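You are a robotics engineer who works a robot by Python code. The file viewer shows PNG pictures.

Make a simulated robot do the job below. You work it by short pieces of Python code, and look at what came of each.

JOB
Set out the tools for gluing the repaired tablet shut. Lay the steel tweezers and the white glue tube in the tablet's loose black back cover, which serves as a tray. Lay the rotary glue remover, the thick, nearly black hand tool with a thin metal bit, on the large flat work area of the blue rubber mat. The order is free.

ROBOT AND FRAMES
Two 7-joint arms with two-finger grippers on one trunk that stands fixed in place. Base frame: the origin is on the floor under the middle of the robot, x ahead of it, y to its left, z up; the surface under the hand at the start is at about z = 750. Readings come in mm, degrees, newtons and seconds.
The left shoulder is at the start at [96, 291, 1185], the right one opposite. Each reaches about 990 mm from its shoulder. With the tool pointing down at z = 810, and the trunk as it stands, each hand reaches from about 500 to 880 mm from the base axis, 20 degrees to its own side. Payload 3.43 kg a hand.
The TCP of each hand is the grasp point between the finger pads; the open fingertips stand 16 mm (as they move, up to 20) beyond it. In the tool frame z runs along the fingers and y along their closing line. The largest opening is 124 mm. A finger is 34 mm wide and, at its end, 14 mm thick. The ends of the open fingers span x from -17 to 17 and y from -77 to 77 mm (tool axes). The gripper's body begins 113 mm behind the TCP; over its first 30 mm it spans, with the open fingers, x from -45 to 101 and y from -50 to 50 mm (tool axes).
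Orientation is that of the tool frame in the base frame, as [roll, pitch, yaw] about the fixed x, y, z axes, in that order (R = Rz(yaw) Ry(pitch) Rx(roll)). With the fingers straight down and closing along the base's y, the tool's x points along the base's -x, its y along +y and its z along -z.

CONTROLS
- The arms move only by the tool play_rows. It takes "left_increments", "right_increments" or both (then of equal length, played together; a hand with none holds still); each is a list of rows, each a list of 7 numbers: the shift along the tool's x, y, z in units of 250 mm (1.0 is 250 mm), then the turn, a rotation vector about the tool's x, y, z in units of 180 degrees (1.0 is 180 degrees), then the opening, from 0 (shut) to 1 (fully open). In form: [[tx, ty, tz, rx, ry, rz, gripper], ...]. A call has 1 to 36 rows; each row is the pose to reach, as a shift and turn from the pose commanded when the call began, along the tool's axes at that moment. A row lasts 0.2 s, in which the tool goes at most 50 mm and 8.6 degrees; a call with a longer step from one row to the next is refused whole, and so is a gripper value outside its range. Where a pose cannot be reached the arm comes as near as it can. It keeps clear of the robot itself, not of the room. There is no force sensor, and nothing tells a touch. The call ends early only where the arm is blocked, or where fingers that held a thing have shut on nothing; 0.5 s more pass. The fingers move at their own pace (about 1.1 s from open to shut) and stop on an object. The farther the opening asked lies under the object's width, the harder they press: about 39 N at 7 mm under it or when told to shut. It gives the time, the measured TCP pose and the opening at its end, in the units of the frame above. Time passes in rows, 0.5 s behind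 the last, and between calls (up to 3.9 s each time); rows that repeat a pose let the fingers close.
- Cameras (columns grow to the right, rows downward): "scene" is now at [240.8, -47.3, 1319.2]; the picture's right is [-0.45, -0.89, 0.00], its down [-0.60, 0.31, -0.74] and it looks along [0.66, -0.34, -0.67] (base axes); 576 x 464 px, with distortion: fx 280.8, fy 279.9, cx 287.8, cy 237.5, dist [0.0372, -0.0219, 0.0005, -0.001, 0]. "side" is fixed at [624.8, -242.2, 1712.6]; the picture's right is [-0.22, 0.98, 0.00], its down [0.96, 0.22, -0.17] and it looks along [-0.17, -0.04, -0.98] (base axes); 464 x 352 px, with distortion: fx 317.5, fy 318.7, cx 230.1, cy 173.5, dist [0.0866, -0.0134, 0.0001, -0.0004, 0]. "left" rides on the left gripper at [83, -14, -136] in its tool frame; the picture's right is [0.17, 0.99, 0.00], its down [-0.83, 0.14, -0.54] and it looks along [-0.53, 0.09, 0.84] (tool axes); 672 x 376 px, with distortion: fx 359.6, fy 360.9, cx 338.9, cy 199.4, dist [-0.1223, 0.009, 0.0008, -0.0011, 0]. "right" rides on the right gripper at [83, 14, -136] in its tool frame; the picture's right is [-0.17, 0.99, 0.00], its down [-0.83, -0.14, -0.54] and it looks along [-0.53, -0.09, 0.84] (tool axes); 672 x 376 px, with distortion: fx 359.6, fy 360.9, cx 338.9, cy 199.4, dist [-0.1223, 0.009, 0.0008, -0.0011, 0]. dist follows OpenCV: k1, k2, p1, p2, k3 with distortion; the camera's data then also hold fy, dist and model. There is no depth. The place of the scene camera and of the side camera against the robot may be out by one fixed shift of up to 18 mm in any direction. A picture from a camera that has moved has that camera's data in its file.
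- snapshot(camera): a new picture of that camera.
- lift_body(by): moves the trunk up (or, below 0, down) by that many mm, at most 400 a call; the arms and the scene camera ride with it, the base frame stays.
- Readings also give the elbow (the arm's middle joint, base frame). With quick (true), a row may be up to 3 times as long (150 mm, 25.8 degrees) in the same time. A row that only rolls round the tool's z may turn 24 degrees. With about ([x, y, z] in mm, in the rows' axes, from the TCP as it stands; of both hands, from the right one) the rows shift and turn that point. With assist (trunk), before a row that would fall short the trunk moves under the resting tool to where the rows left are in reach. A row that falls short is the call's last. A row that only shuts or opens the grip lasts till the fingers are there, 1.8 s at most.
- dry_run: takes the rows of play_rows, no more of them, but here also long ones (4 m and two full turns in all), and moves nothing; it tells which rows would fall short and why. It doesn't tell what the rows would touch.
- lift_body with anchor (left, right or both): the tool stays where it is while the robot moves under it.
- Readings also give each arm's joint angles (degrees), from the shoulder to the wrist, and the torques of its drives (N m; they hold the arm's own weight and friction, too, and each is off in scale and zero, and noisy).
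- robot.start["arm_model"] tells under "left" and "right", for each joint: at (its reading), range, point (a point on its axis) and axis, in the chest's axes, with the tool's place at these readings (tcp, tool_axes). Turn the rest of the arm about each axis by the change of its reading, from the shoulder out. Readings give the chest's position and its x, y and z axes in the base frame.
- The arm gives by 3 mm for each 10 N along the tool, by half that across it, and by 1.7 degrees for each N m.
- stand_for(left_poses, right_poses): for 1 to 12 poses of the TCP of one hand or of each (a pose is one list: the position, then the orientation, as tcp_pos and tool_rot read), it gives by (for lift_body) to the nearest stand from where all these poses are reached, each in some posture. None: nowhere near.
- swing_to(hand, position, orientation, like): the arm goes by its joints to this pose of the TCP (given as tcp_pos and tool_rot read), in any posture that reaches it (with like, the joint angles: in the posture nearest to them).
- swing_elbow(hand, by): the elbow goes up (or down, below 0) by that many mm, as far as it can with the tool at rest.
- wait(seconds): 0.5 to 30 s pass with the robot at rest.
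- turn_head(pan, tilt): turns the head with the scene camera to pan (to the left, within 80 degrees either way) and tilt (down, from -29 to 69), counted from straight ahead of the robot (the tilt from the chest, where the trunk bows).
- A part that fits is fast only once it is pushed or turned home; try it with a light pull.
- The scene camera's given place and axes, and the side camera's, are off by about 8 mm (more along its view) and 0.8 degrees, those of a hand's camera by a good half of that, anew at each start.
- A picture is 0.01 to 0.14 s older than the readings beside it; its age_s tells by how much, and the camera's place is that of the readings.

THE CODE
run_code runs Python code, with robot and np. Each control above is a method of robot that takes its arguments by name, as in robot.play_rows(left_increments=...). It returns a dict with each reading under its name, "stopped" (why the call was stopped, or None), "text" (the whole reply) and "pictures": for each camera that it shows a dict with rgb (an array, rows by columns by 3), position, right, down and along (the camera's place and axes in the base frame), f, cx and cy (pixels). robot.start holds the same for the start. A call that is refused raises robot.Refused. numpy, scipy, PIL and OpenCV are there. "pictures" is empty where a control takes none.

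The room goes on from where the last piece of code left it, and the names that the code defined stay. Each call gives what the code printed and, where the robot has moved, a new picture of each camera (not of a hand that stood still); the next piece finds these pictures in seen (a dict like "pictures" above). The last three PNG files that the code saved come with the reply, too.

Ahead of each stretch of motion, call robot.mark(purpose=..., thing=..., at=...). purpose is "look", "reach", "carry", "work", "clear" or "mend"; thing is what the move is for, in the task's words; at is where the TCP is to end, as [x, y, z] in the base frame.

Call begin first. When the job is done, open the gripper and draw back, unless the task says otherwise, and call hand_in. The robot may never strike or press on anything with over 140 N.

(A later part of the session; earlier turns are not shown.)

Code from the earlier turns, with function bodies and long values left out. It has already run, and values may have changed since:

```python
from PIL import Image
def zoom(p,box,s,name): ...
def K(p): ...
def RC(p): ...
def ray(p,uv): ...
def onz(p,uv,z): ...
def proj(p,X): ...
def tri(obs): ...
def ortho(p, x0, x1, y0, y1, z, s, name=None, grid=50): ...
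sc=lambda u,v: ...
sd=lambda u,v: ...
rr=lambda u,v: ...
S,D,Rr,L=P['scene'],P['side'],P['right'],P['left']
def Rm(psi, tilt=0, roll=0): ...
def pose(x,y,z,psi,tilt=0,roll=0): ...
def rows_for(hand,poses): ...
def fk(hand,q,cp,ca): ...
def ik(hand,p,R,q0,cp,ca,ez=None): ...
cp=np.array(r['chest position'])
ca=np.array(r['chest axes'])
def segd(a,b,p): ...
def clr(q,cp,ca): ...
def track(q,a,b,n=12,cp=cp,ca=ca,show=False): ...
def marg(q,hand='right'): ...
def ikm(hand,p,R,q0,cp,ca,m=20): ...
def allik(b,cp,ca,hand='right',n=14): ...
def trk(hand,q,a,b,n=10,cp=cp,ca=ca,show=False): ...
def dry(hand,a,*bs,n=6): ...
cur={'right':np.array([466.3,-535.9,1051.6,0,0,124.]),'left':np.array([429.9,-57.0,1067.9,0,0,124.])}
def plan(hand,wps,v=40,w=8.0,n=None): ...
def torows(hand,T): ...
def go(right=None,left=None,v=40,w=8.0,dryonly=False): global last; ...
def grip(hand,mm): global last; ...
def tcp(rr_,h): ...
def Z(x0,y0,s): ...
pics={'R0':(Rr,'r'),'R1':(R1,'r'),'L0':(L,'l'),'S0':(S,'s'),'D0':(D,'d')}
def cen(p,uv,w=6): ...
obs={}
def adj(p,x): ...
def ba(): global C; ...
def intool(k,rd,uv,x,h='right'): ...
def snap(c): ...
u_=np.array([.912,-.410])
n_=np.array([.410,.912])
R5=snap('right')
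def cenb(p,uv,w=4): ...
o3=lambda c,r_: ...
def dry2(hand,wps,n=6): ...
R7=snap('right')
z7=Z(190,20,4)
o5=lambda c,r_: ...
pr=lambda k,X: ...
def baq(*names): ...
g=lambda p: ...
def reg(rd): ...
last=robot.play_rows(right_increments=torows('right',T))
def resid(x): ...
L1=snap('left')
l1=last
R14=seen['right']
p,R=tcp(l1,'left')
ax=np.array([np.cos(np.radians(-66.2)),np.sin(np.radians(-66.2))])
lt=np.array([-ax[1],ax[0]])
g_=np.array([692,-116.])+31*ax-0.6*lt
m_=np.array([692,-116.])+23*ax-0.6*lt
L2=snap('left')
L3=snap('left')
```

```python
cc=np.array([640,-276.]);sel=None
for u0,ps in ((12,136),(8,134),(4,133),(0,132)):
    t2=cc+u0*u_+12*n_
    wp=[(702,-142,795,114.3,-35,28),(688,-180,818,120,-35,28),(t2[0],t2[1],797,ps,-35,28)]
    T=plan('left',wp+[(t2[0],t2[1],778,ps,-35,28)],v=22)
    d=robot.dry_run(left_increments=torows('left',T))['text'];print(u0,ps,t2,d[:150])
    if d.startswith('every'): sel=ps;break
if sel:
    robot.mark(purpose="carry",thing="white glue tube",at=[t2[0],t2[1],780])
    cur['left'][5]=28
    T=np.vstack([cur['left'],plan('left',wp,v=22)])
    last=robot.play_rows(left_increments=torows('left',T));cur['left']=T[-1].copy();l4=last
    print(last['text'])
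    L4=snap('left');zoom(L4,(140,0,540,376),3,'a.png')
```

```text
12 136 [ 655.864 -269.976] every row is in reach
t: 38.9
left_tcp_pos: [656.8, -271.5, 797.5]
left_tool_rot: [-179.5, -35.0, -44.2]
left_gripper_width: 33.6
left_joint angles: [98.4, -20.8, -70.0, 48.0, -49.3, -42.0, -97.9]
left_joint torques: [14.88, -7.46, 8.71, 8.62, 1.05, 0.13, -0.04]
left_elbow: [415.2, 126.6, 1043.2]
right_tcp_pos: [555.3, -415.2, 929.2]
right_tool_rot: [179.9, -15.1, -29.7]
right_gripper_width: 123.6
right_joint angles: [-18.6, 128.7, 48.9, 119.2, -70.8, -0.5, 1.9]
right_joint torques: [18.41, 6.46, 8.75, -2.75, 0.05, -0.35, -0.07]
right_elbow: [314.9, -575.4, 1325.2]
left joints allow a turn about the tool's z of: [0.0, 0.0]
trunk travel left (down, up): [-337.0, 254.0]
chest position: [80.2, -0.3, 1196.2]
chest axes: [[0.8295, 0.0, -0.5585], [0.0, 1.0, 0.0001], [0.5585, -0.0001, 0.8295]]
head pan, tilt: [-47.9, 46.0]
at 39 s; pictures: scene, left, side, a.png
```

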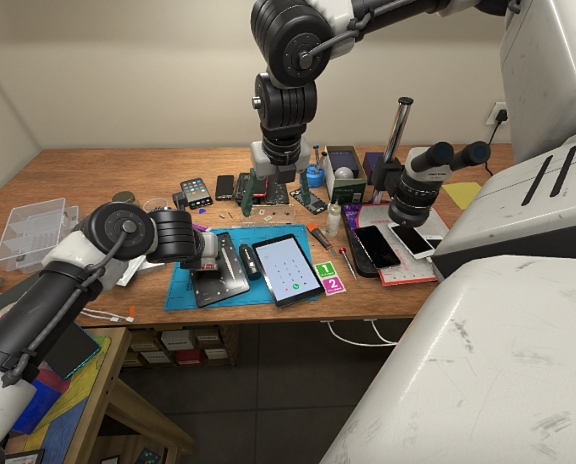

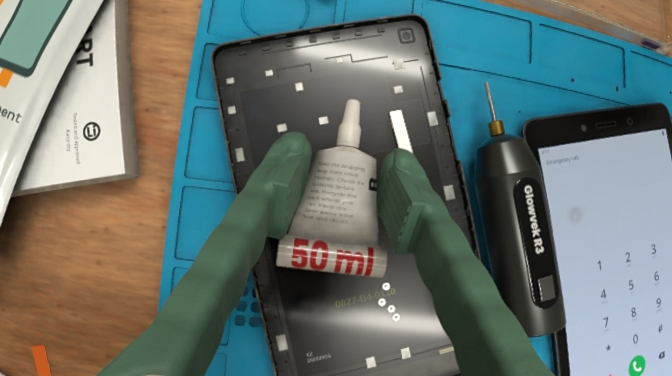

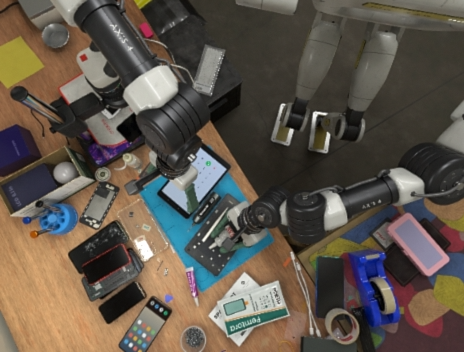

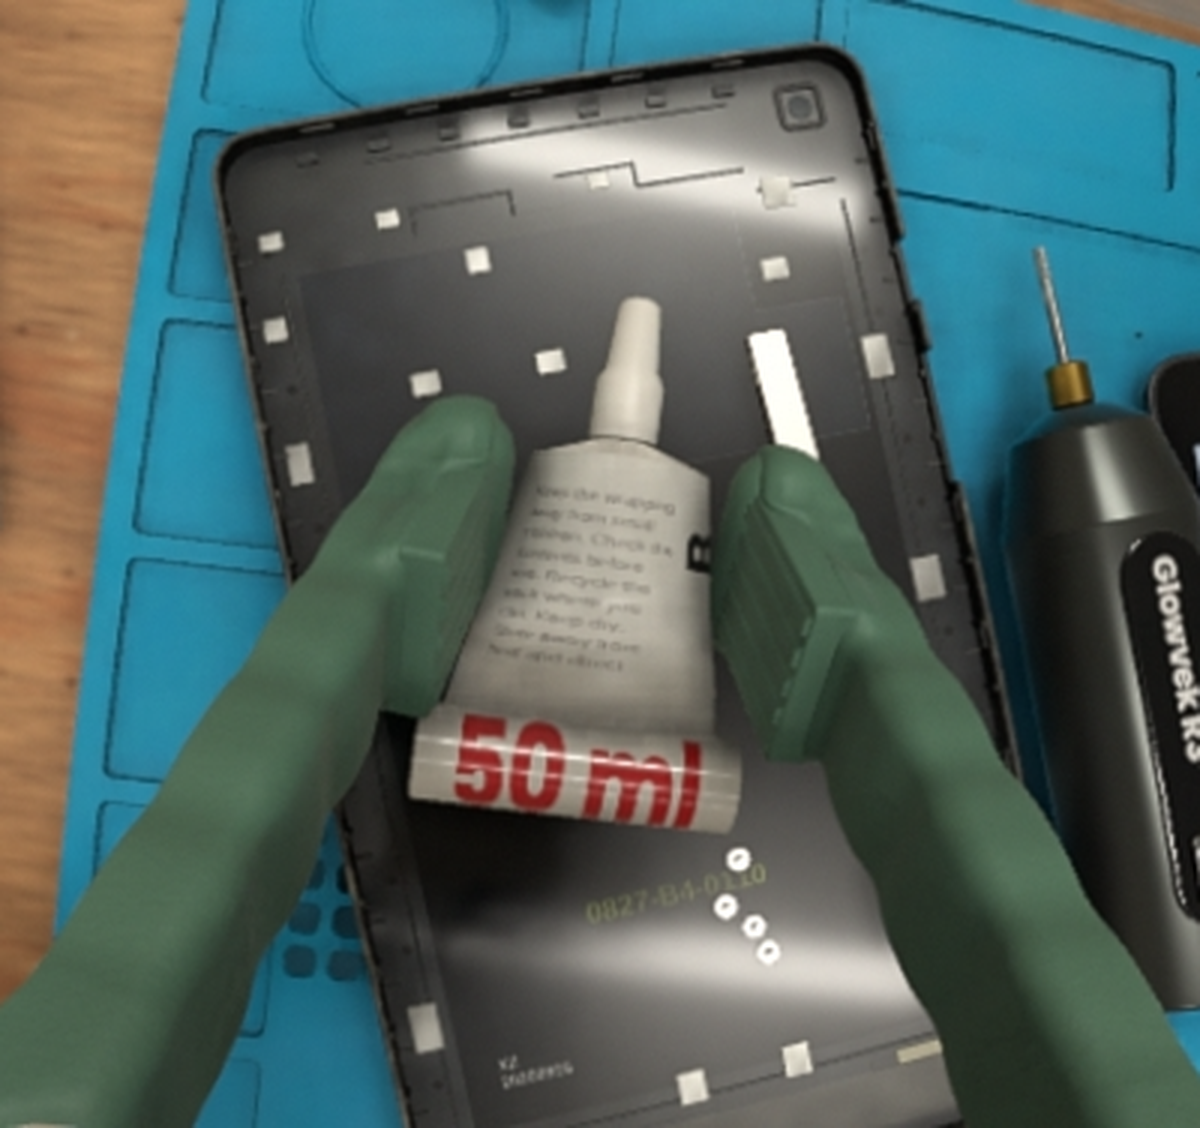

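```python
robot.mark(purpose="carry",thing="white glue tube",at=[t2[0],t2[1]+.5,779.6])
go(left=[(t2[0],t2[1]+.5,779.6,136,-35,28)],v=9)
if cur['left'][2]<781 and last['left_tcp_pos'][2]<783:
    robot.mark(purpose="clear",thing="white glue tube",at=[t2[0],t2[1]+.5,779.6])
    grip('left',45)
L5=snap('left');zoom(L5,(140,0,540,376),3,'a.png')
zoom(snap('right'),(60,20,320,280),4,'b.png')
```

```text
4 rows; every row is in reach
left
 None
 ('tcp_pos', [655.3, -269.3, 780.8])
 ('tool_rot', [-179.6, -34.9, -44.3])
 ('gripper_width', 33.6)
 ('joint angles', [97.3, -20.6, -71.6, 47.0, -47.1, -40.8, -99.2])
 ('joint torques', [14.97, -8.96, 9.4, 8.31, 0.8, 0.19, 0.04])
 ('elbow', [410.8, 129.7, 1037.3])
 [80.2, -0.2, 1196.2]
None [655.3, -269.2, 780.8] [179.6, -34.9, -43.9] 45.6 [14.33, -7.12, 9.1, 9.2, 0.91, 0.14, -0.03]
at 41 s; pictures: scene, left, side, a.png, b.png
```

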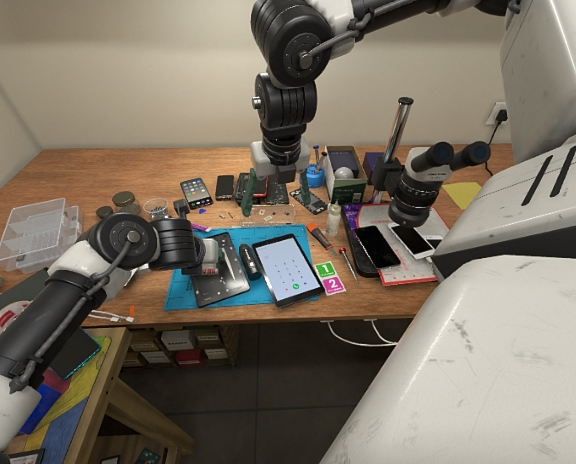

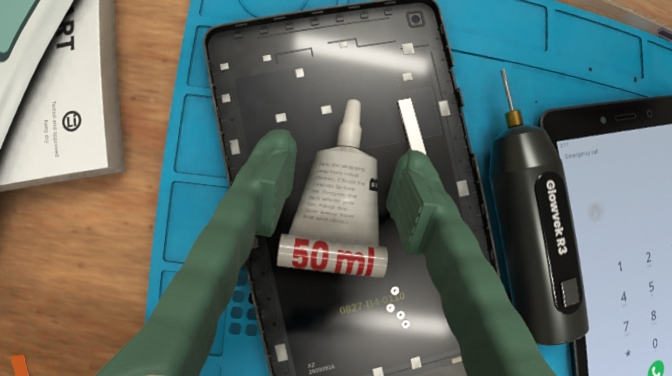

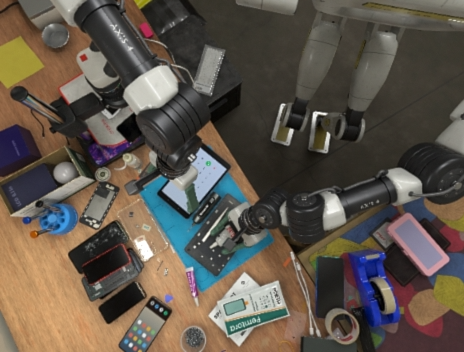

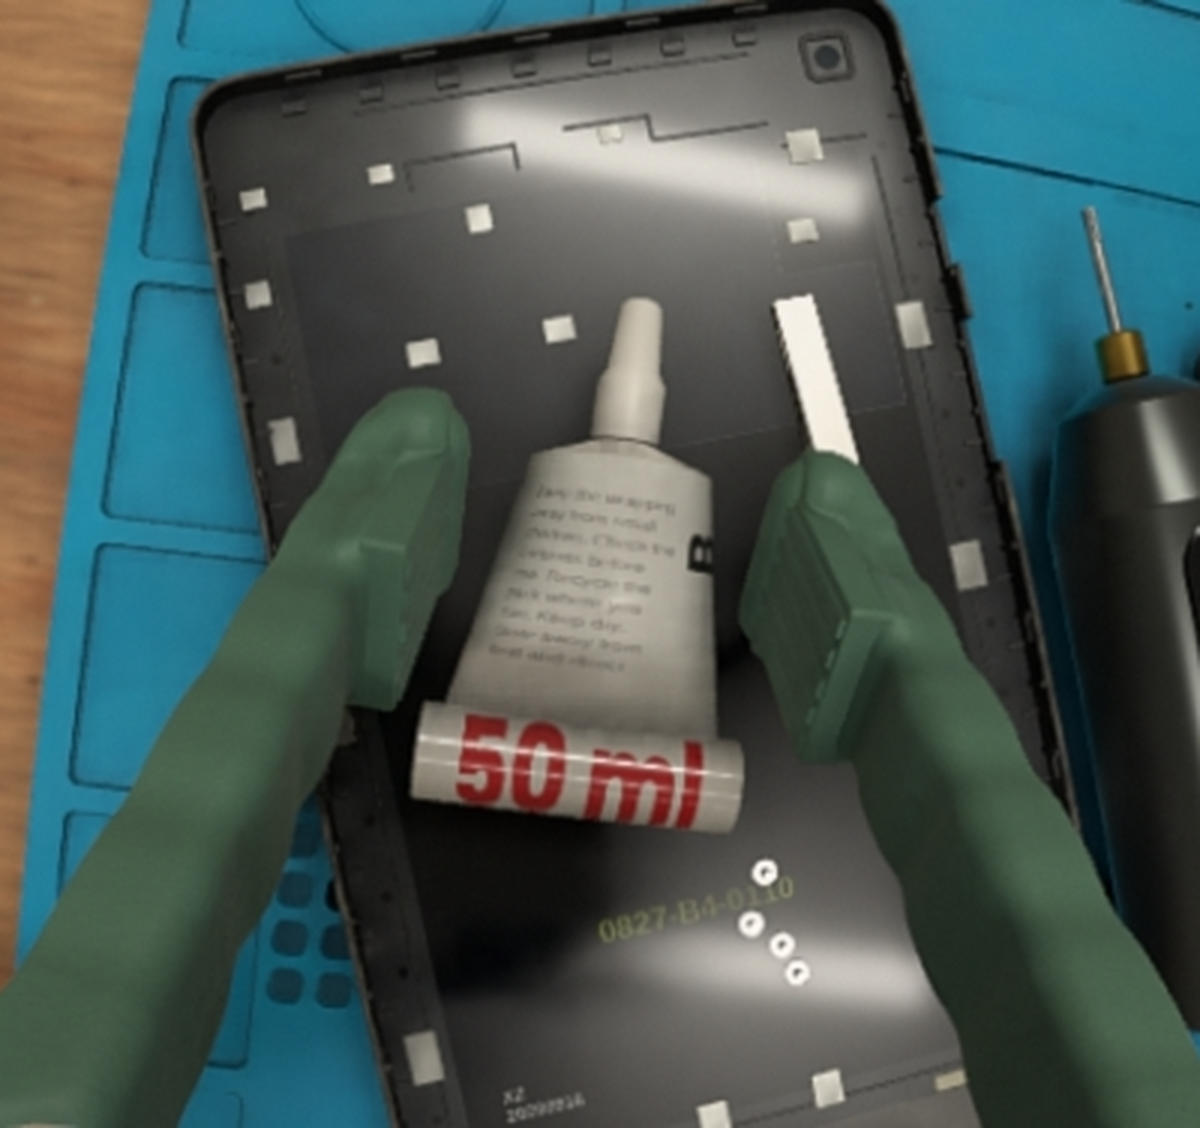

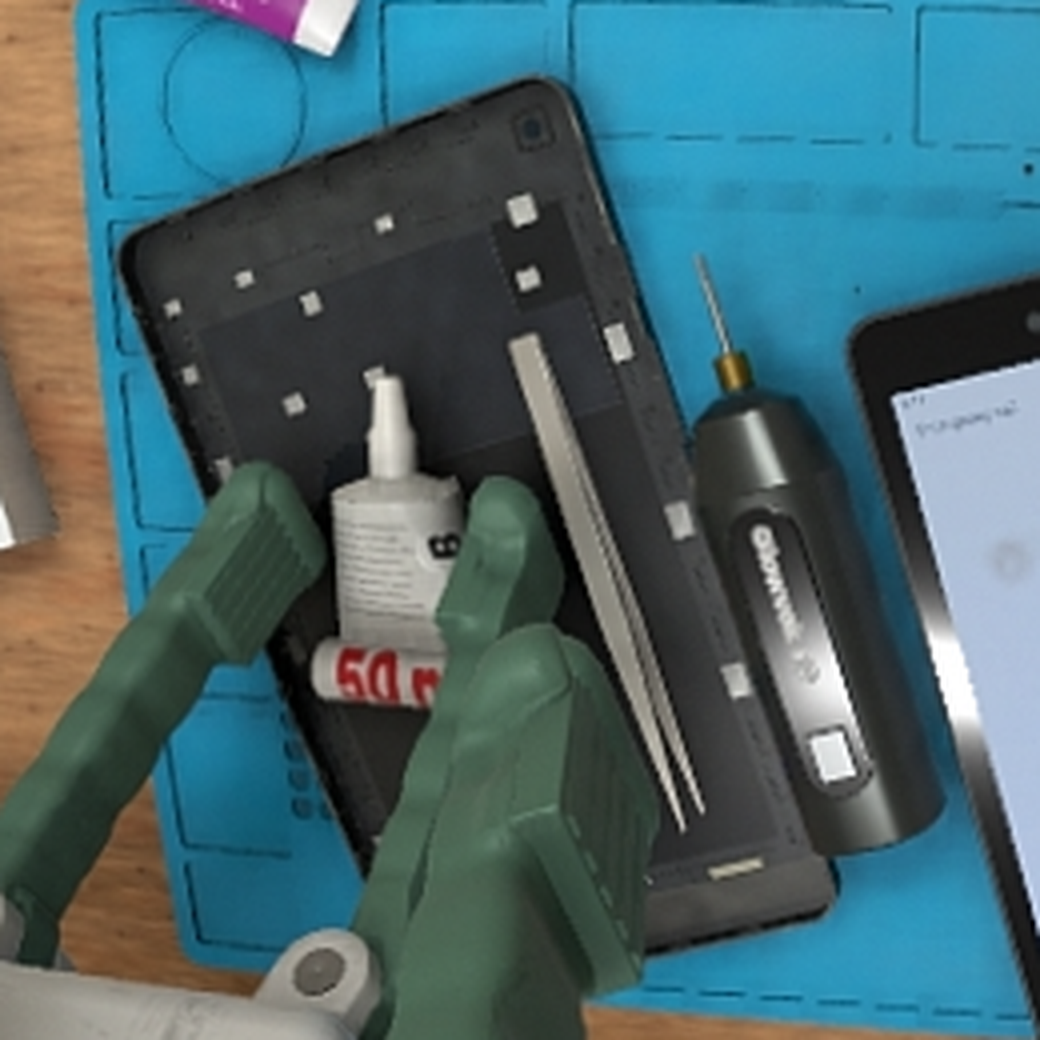

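```python
robot.mark(purpose="clear",thing="white glue tube",at=[615,-130,920])
go(left=[(646,-256,818,135,-35,50),(615,-130,920,125,-30,124)],v=36)
D9=snap('side');S9=snap('scene');R15=snap('right')
Image.fromarray(np.hstack([D['rgb'][60:,:340],D9['rgb'][60:,:340]])).resize((1700,730),Image.LANCZOS).save('a.png')
zoom(R15,(40,0,520,320),3,'b.png')
```

```text
8 rows; every row is in reach
left
 None
 ('tcp_pos', [615.3, -130.8, 919.0])
 ('tool_rot', [-179.7, -30.3, -54.8])
 ('gripper_width', 123.6)
 ('joint angles', [111.1, -0.2, -67.5, 83.2, -81.1, -27.8, -72.4])
 ('joint torques', [16.49, -2.47, 13.4, 4.27, 0.77, -0.14, -0.04])
 ('elbow', [474.0, 259.3, 1111.2])
 [80.1, -0.1, 1196.7]
at 43 s; pictures: scene, left, side, a.png, b.png
```

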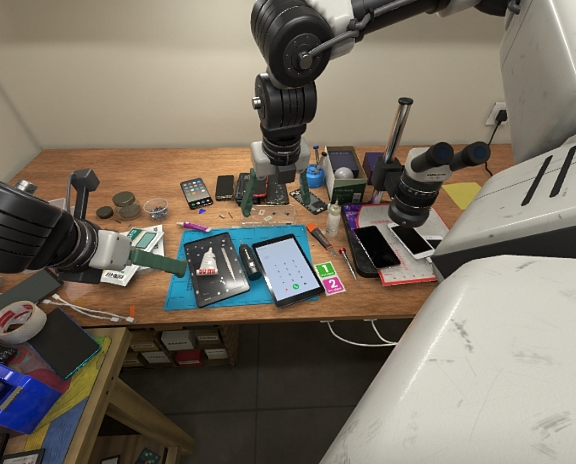

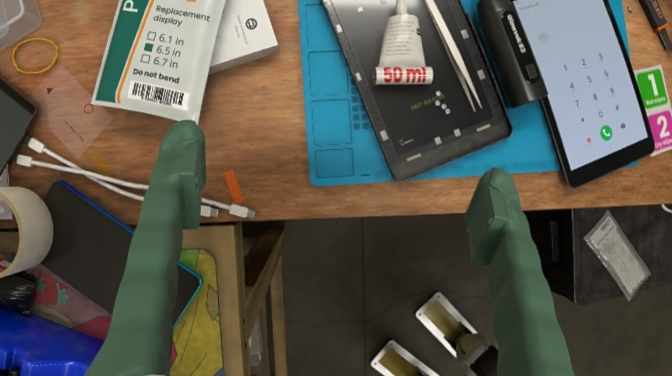

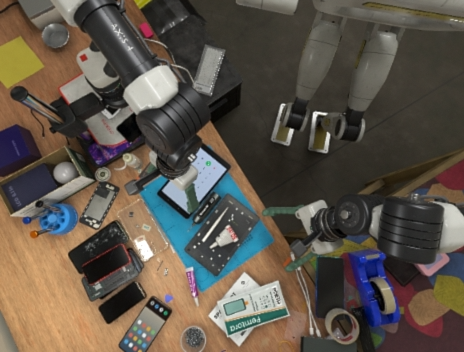

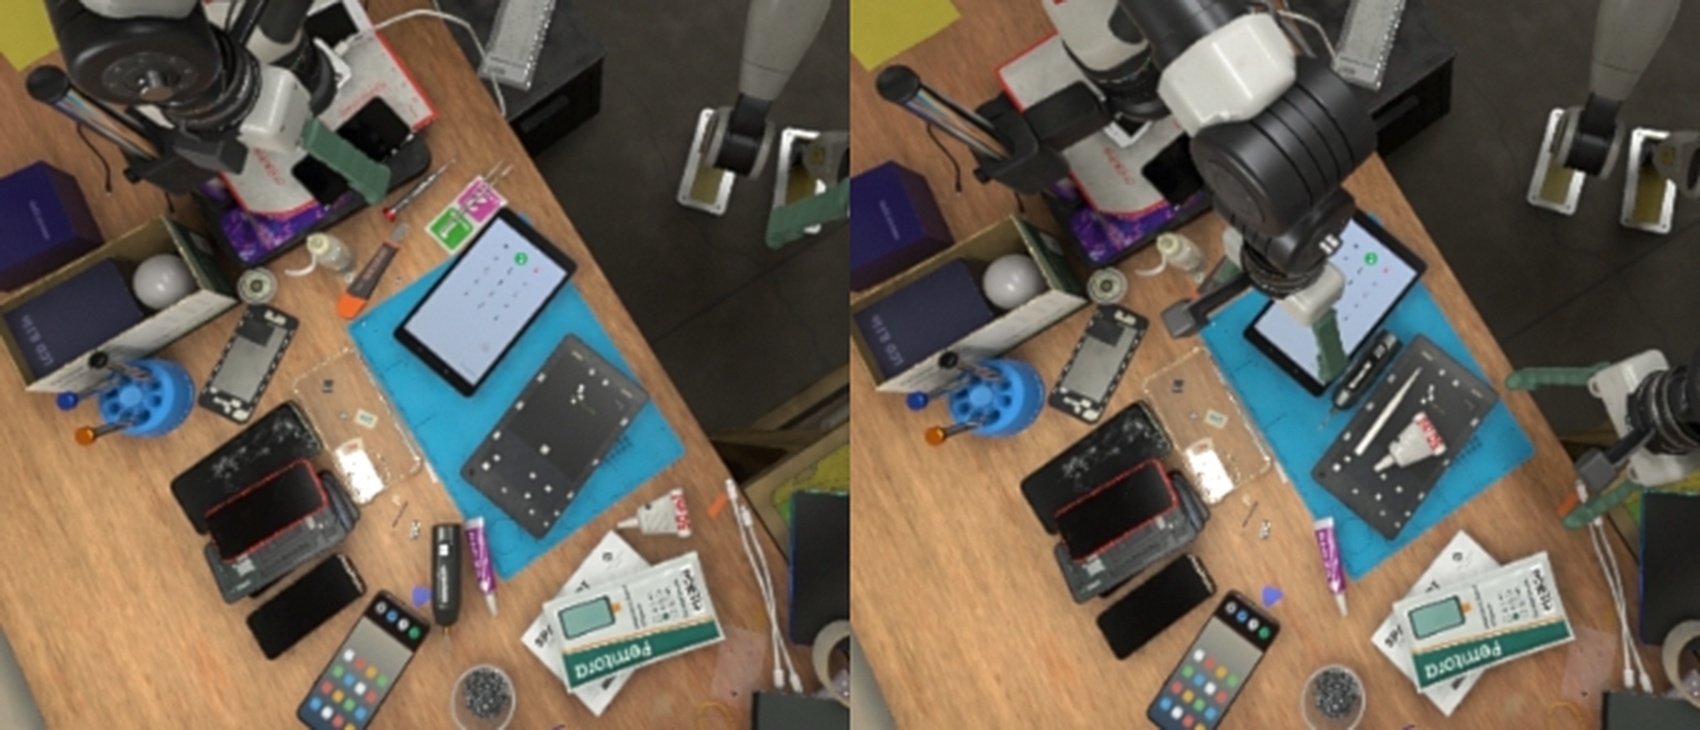

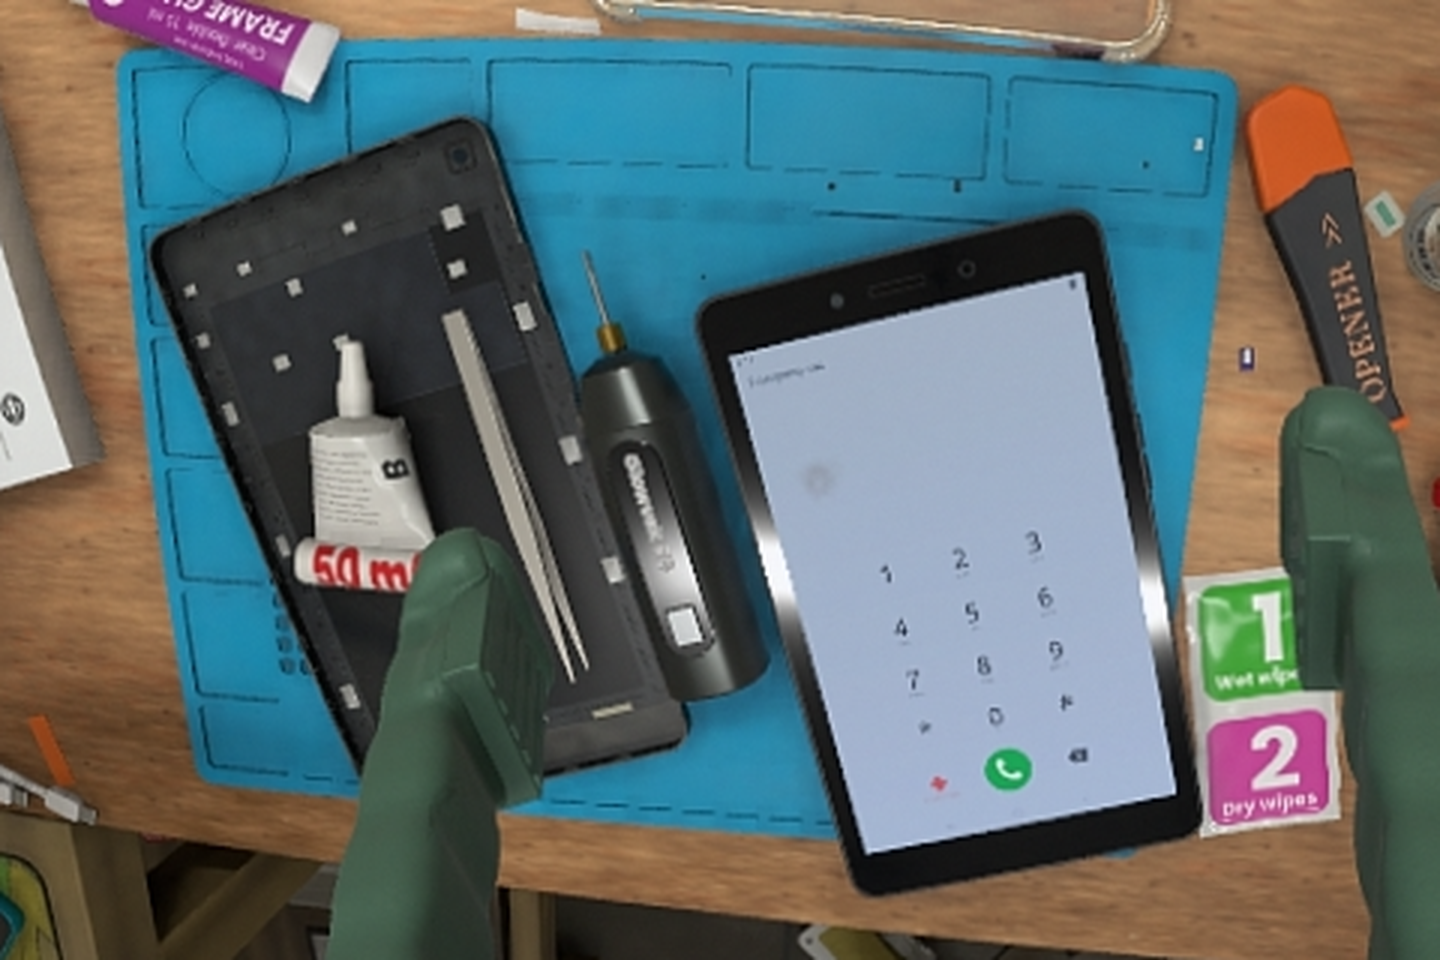

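Request:
hand_in()

```text
Handed in.
```

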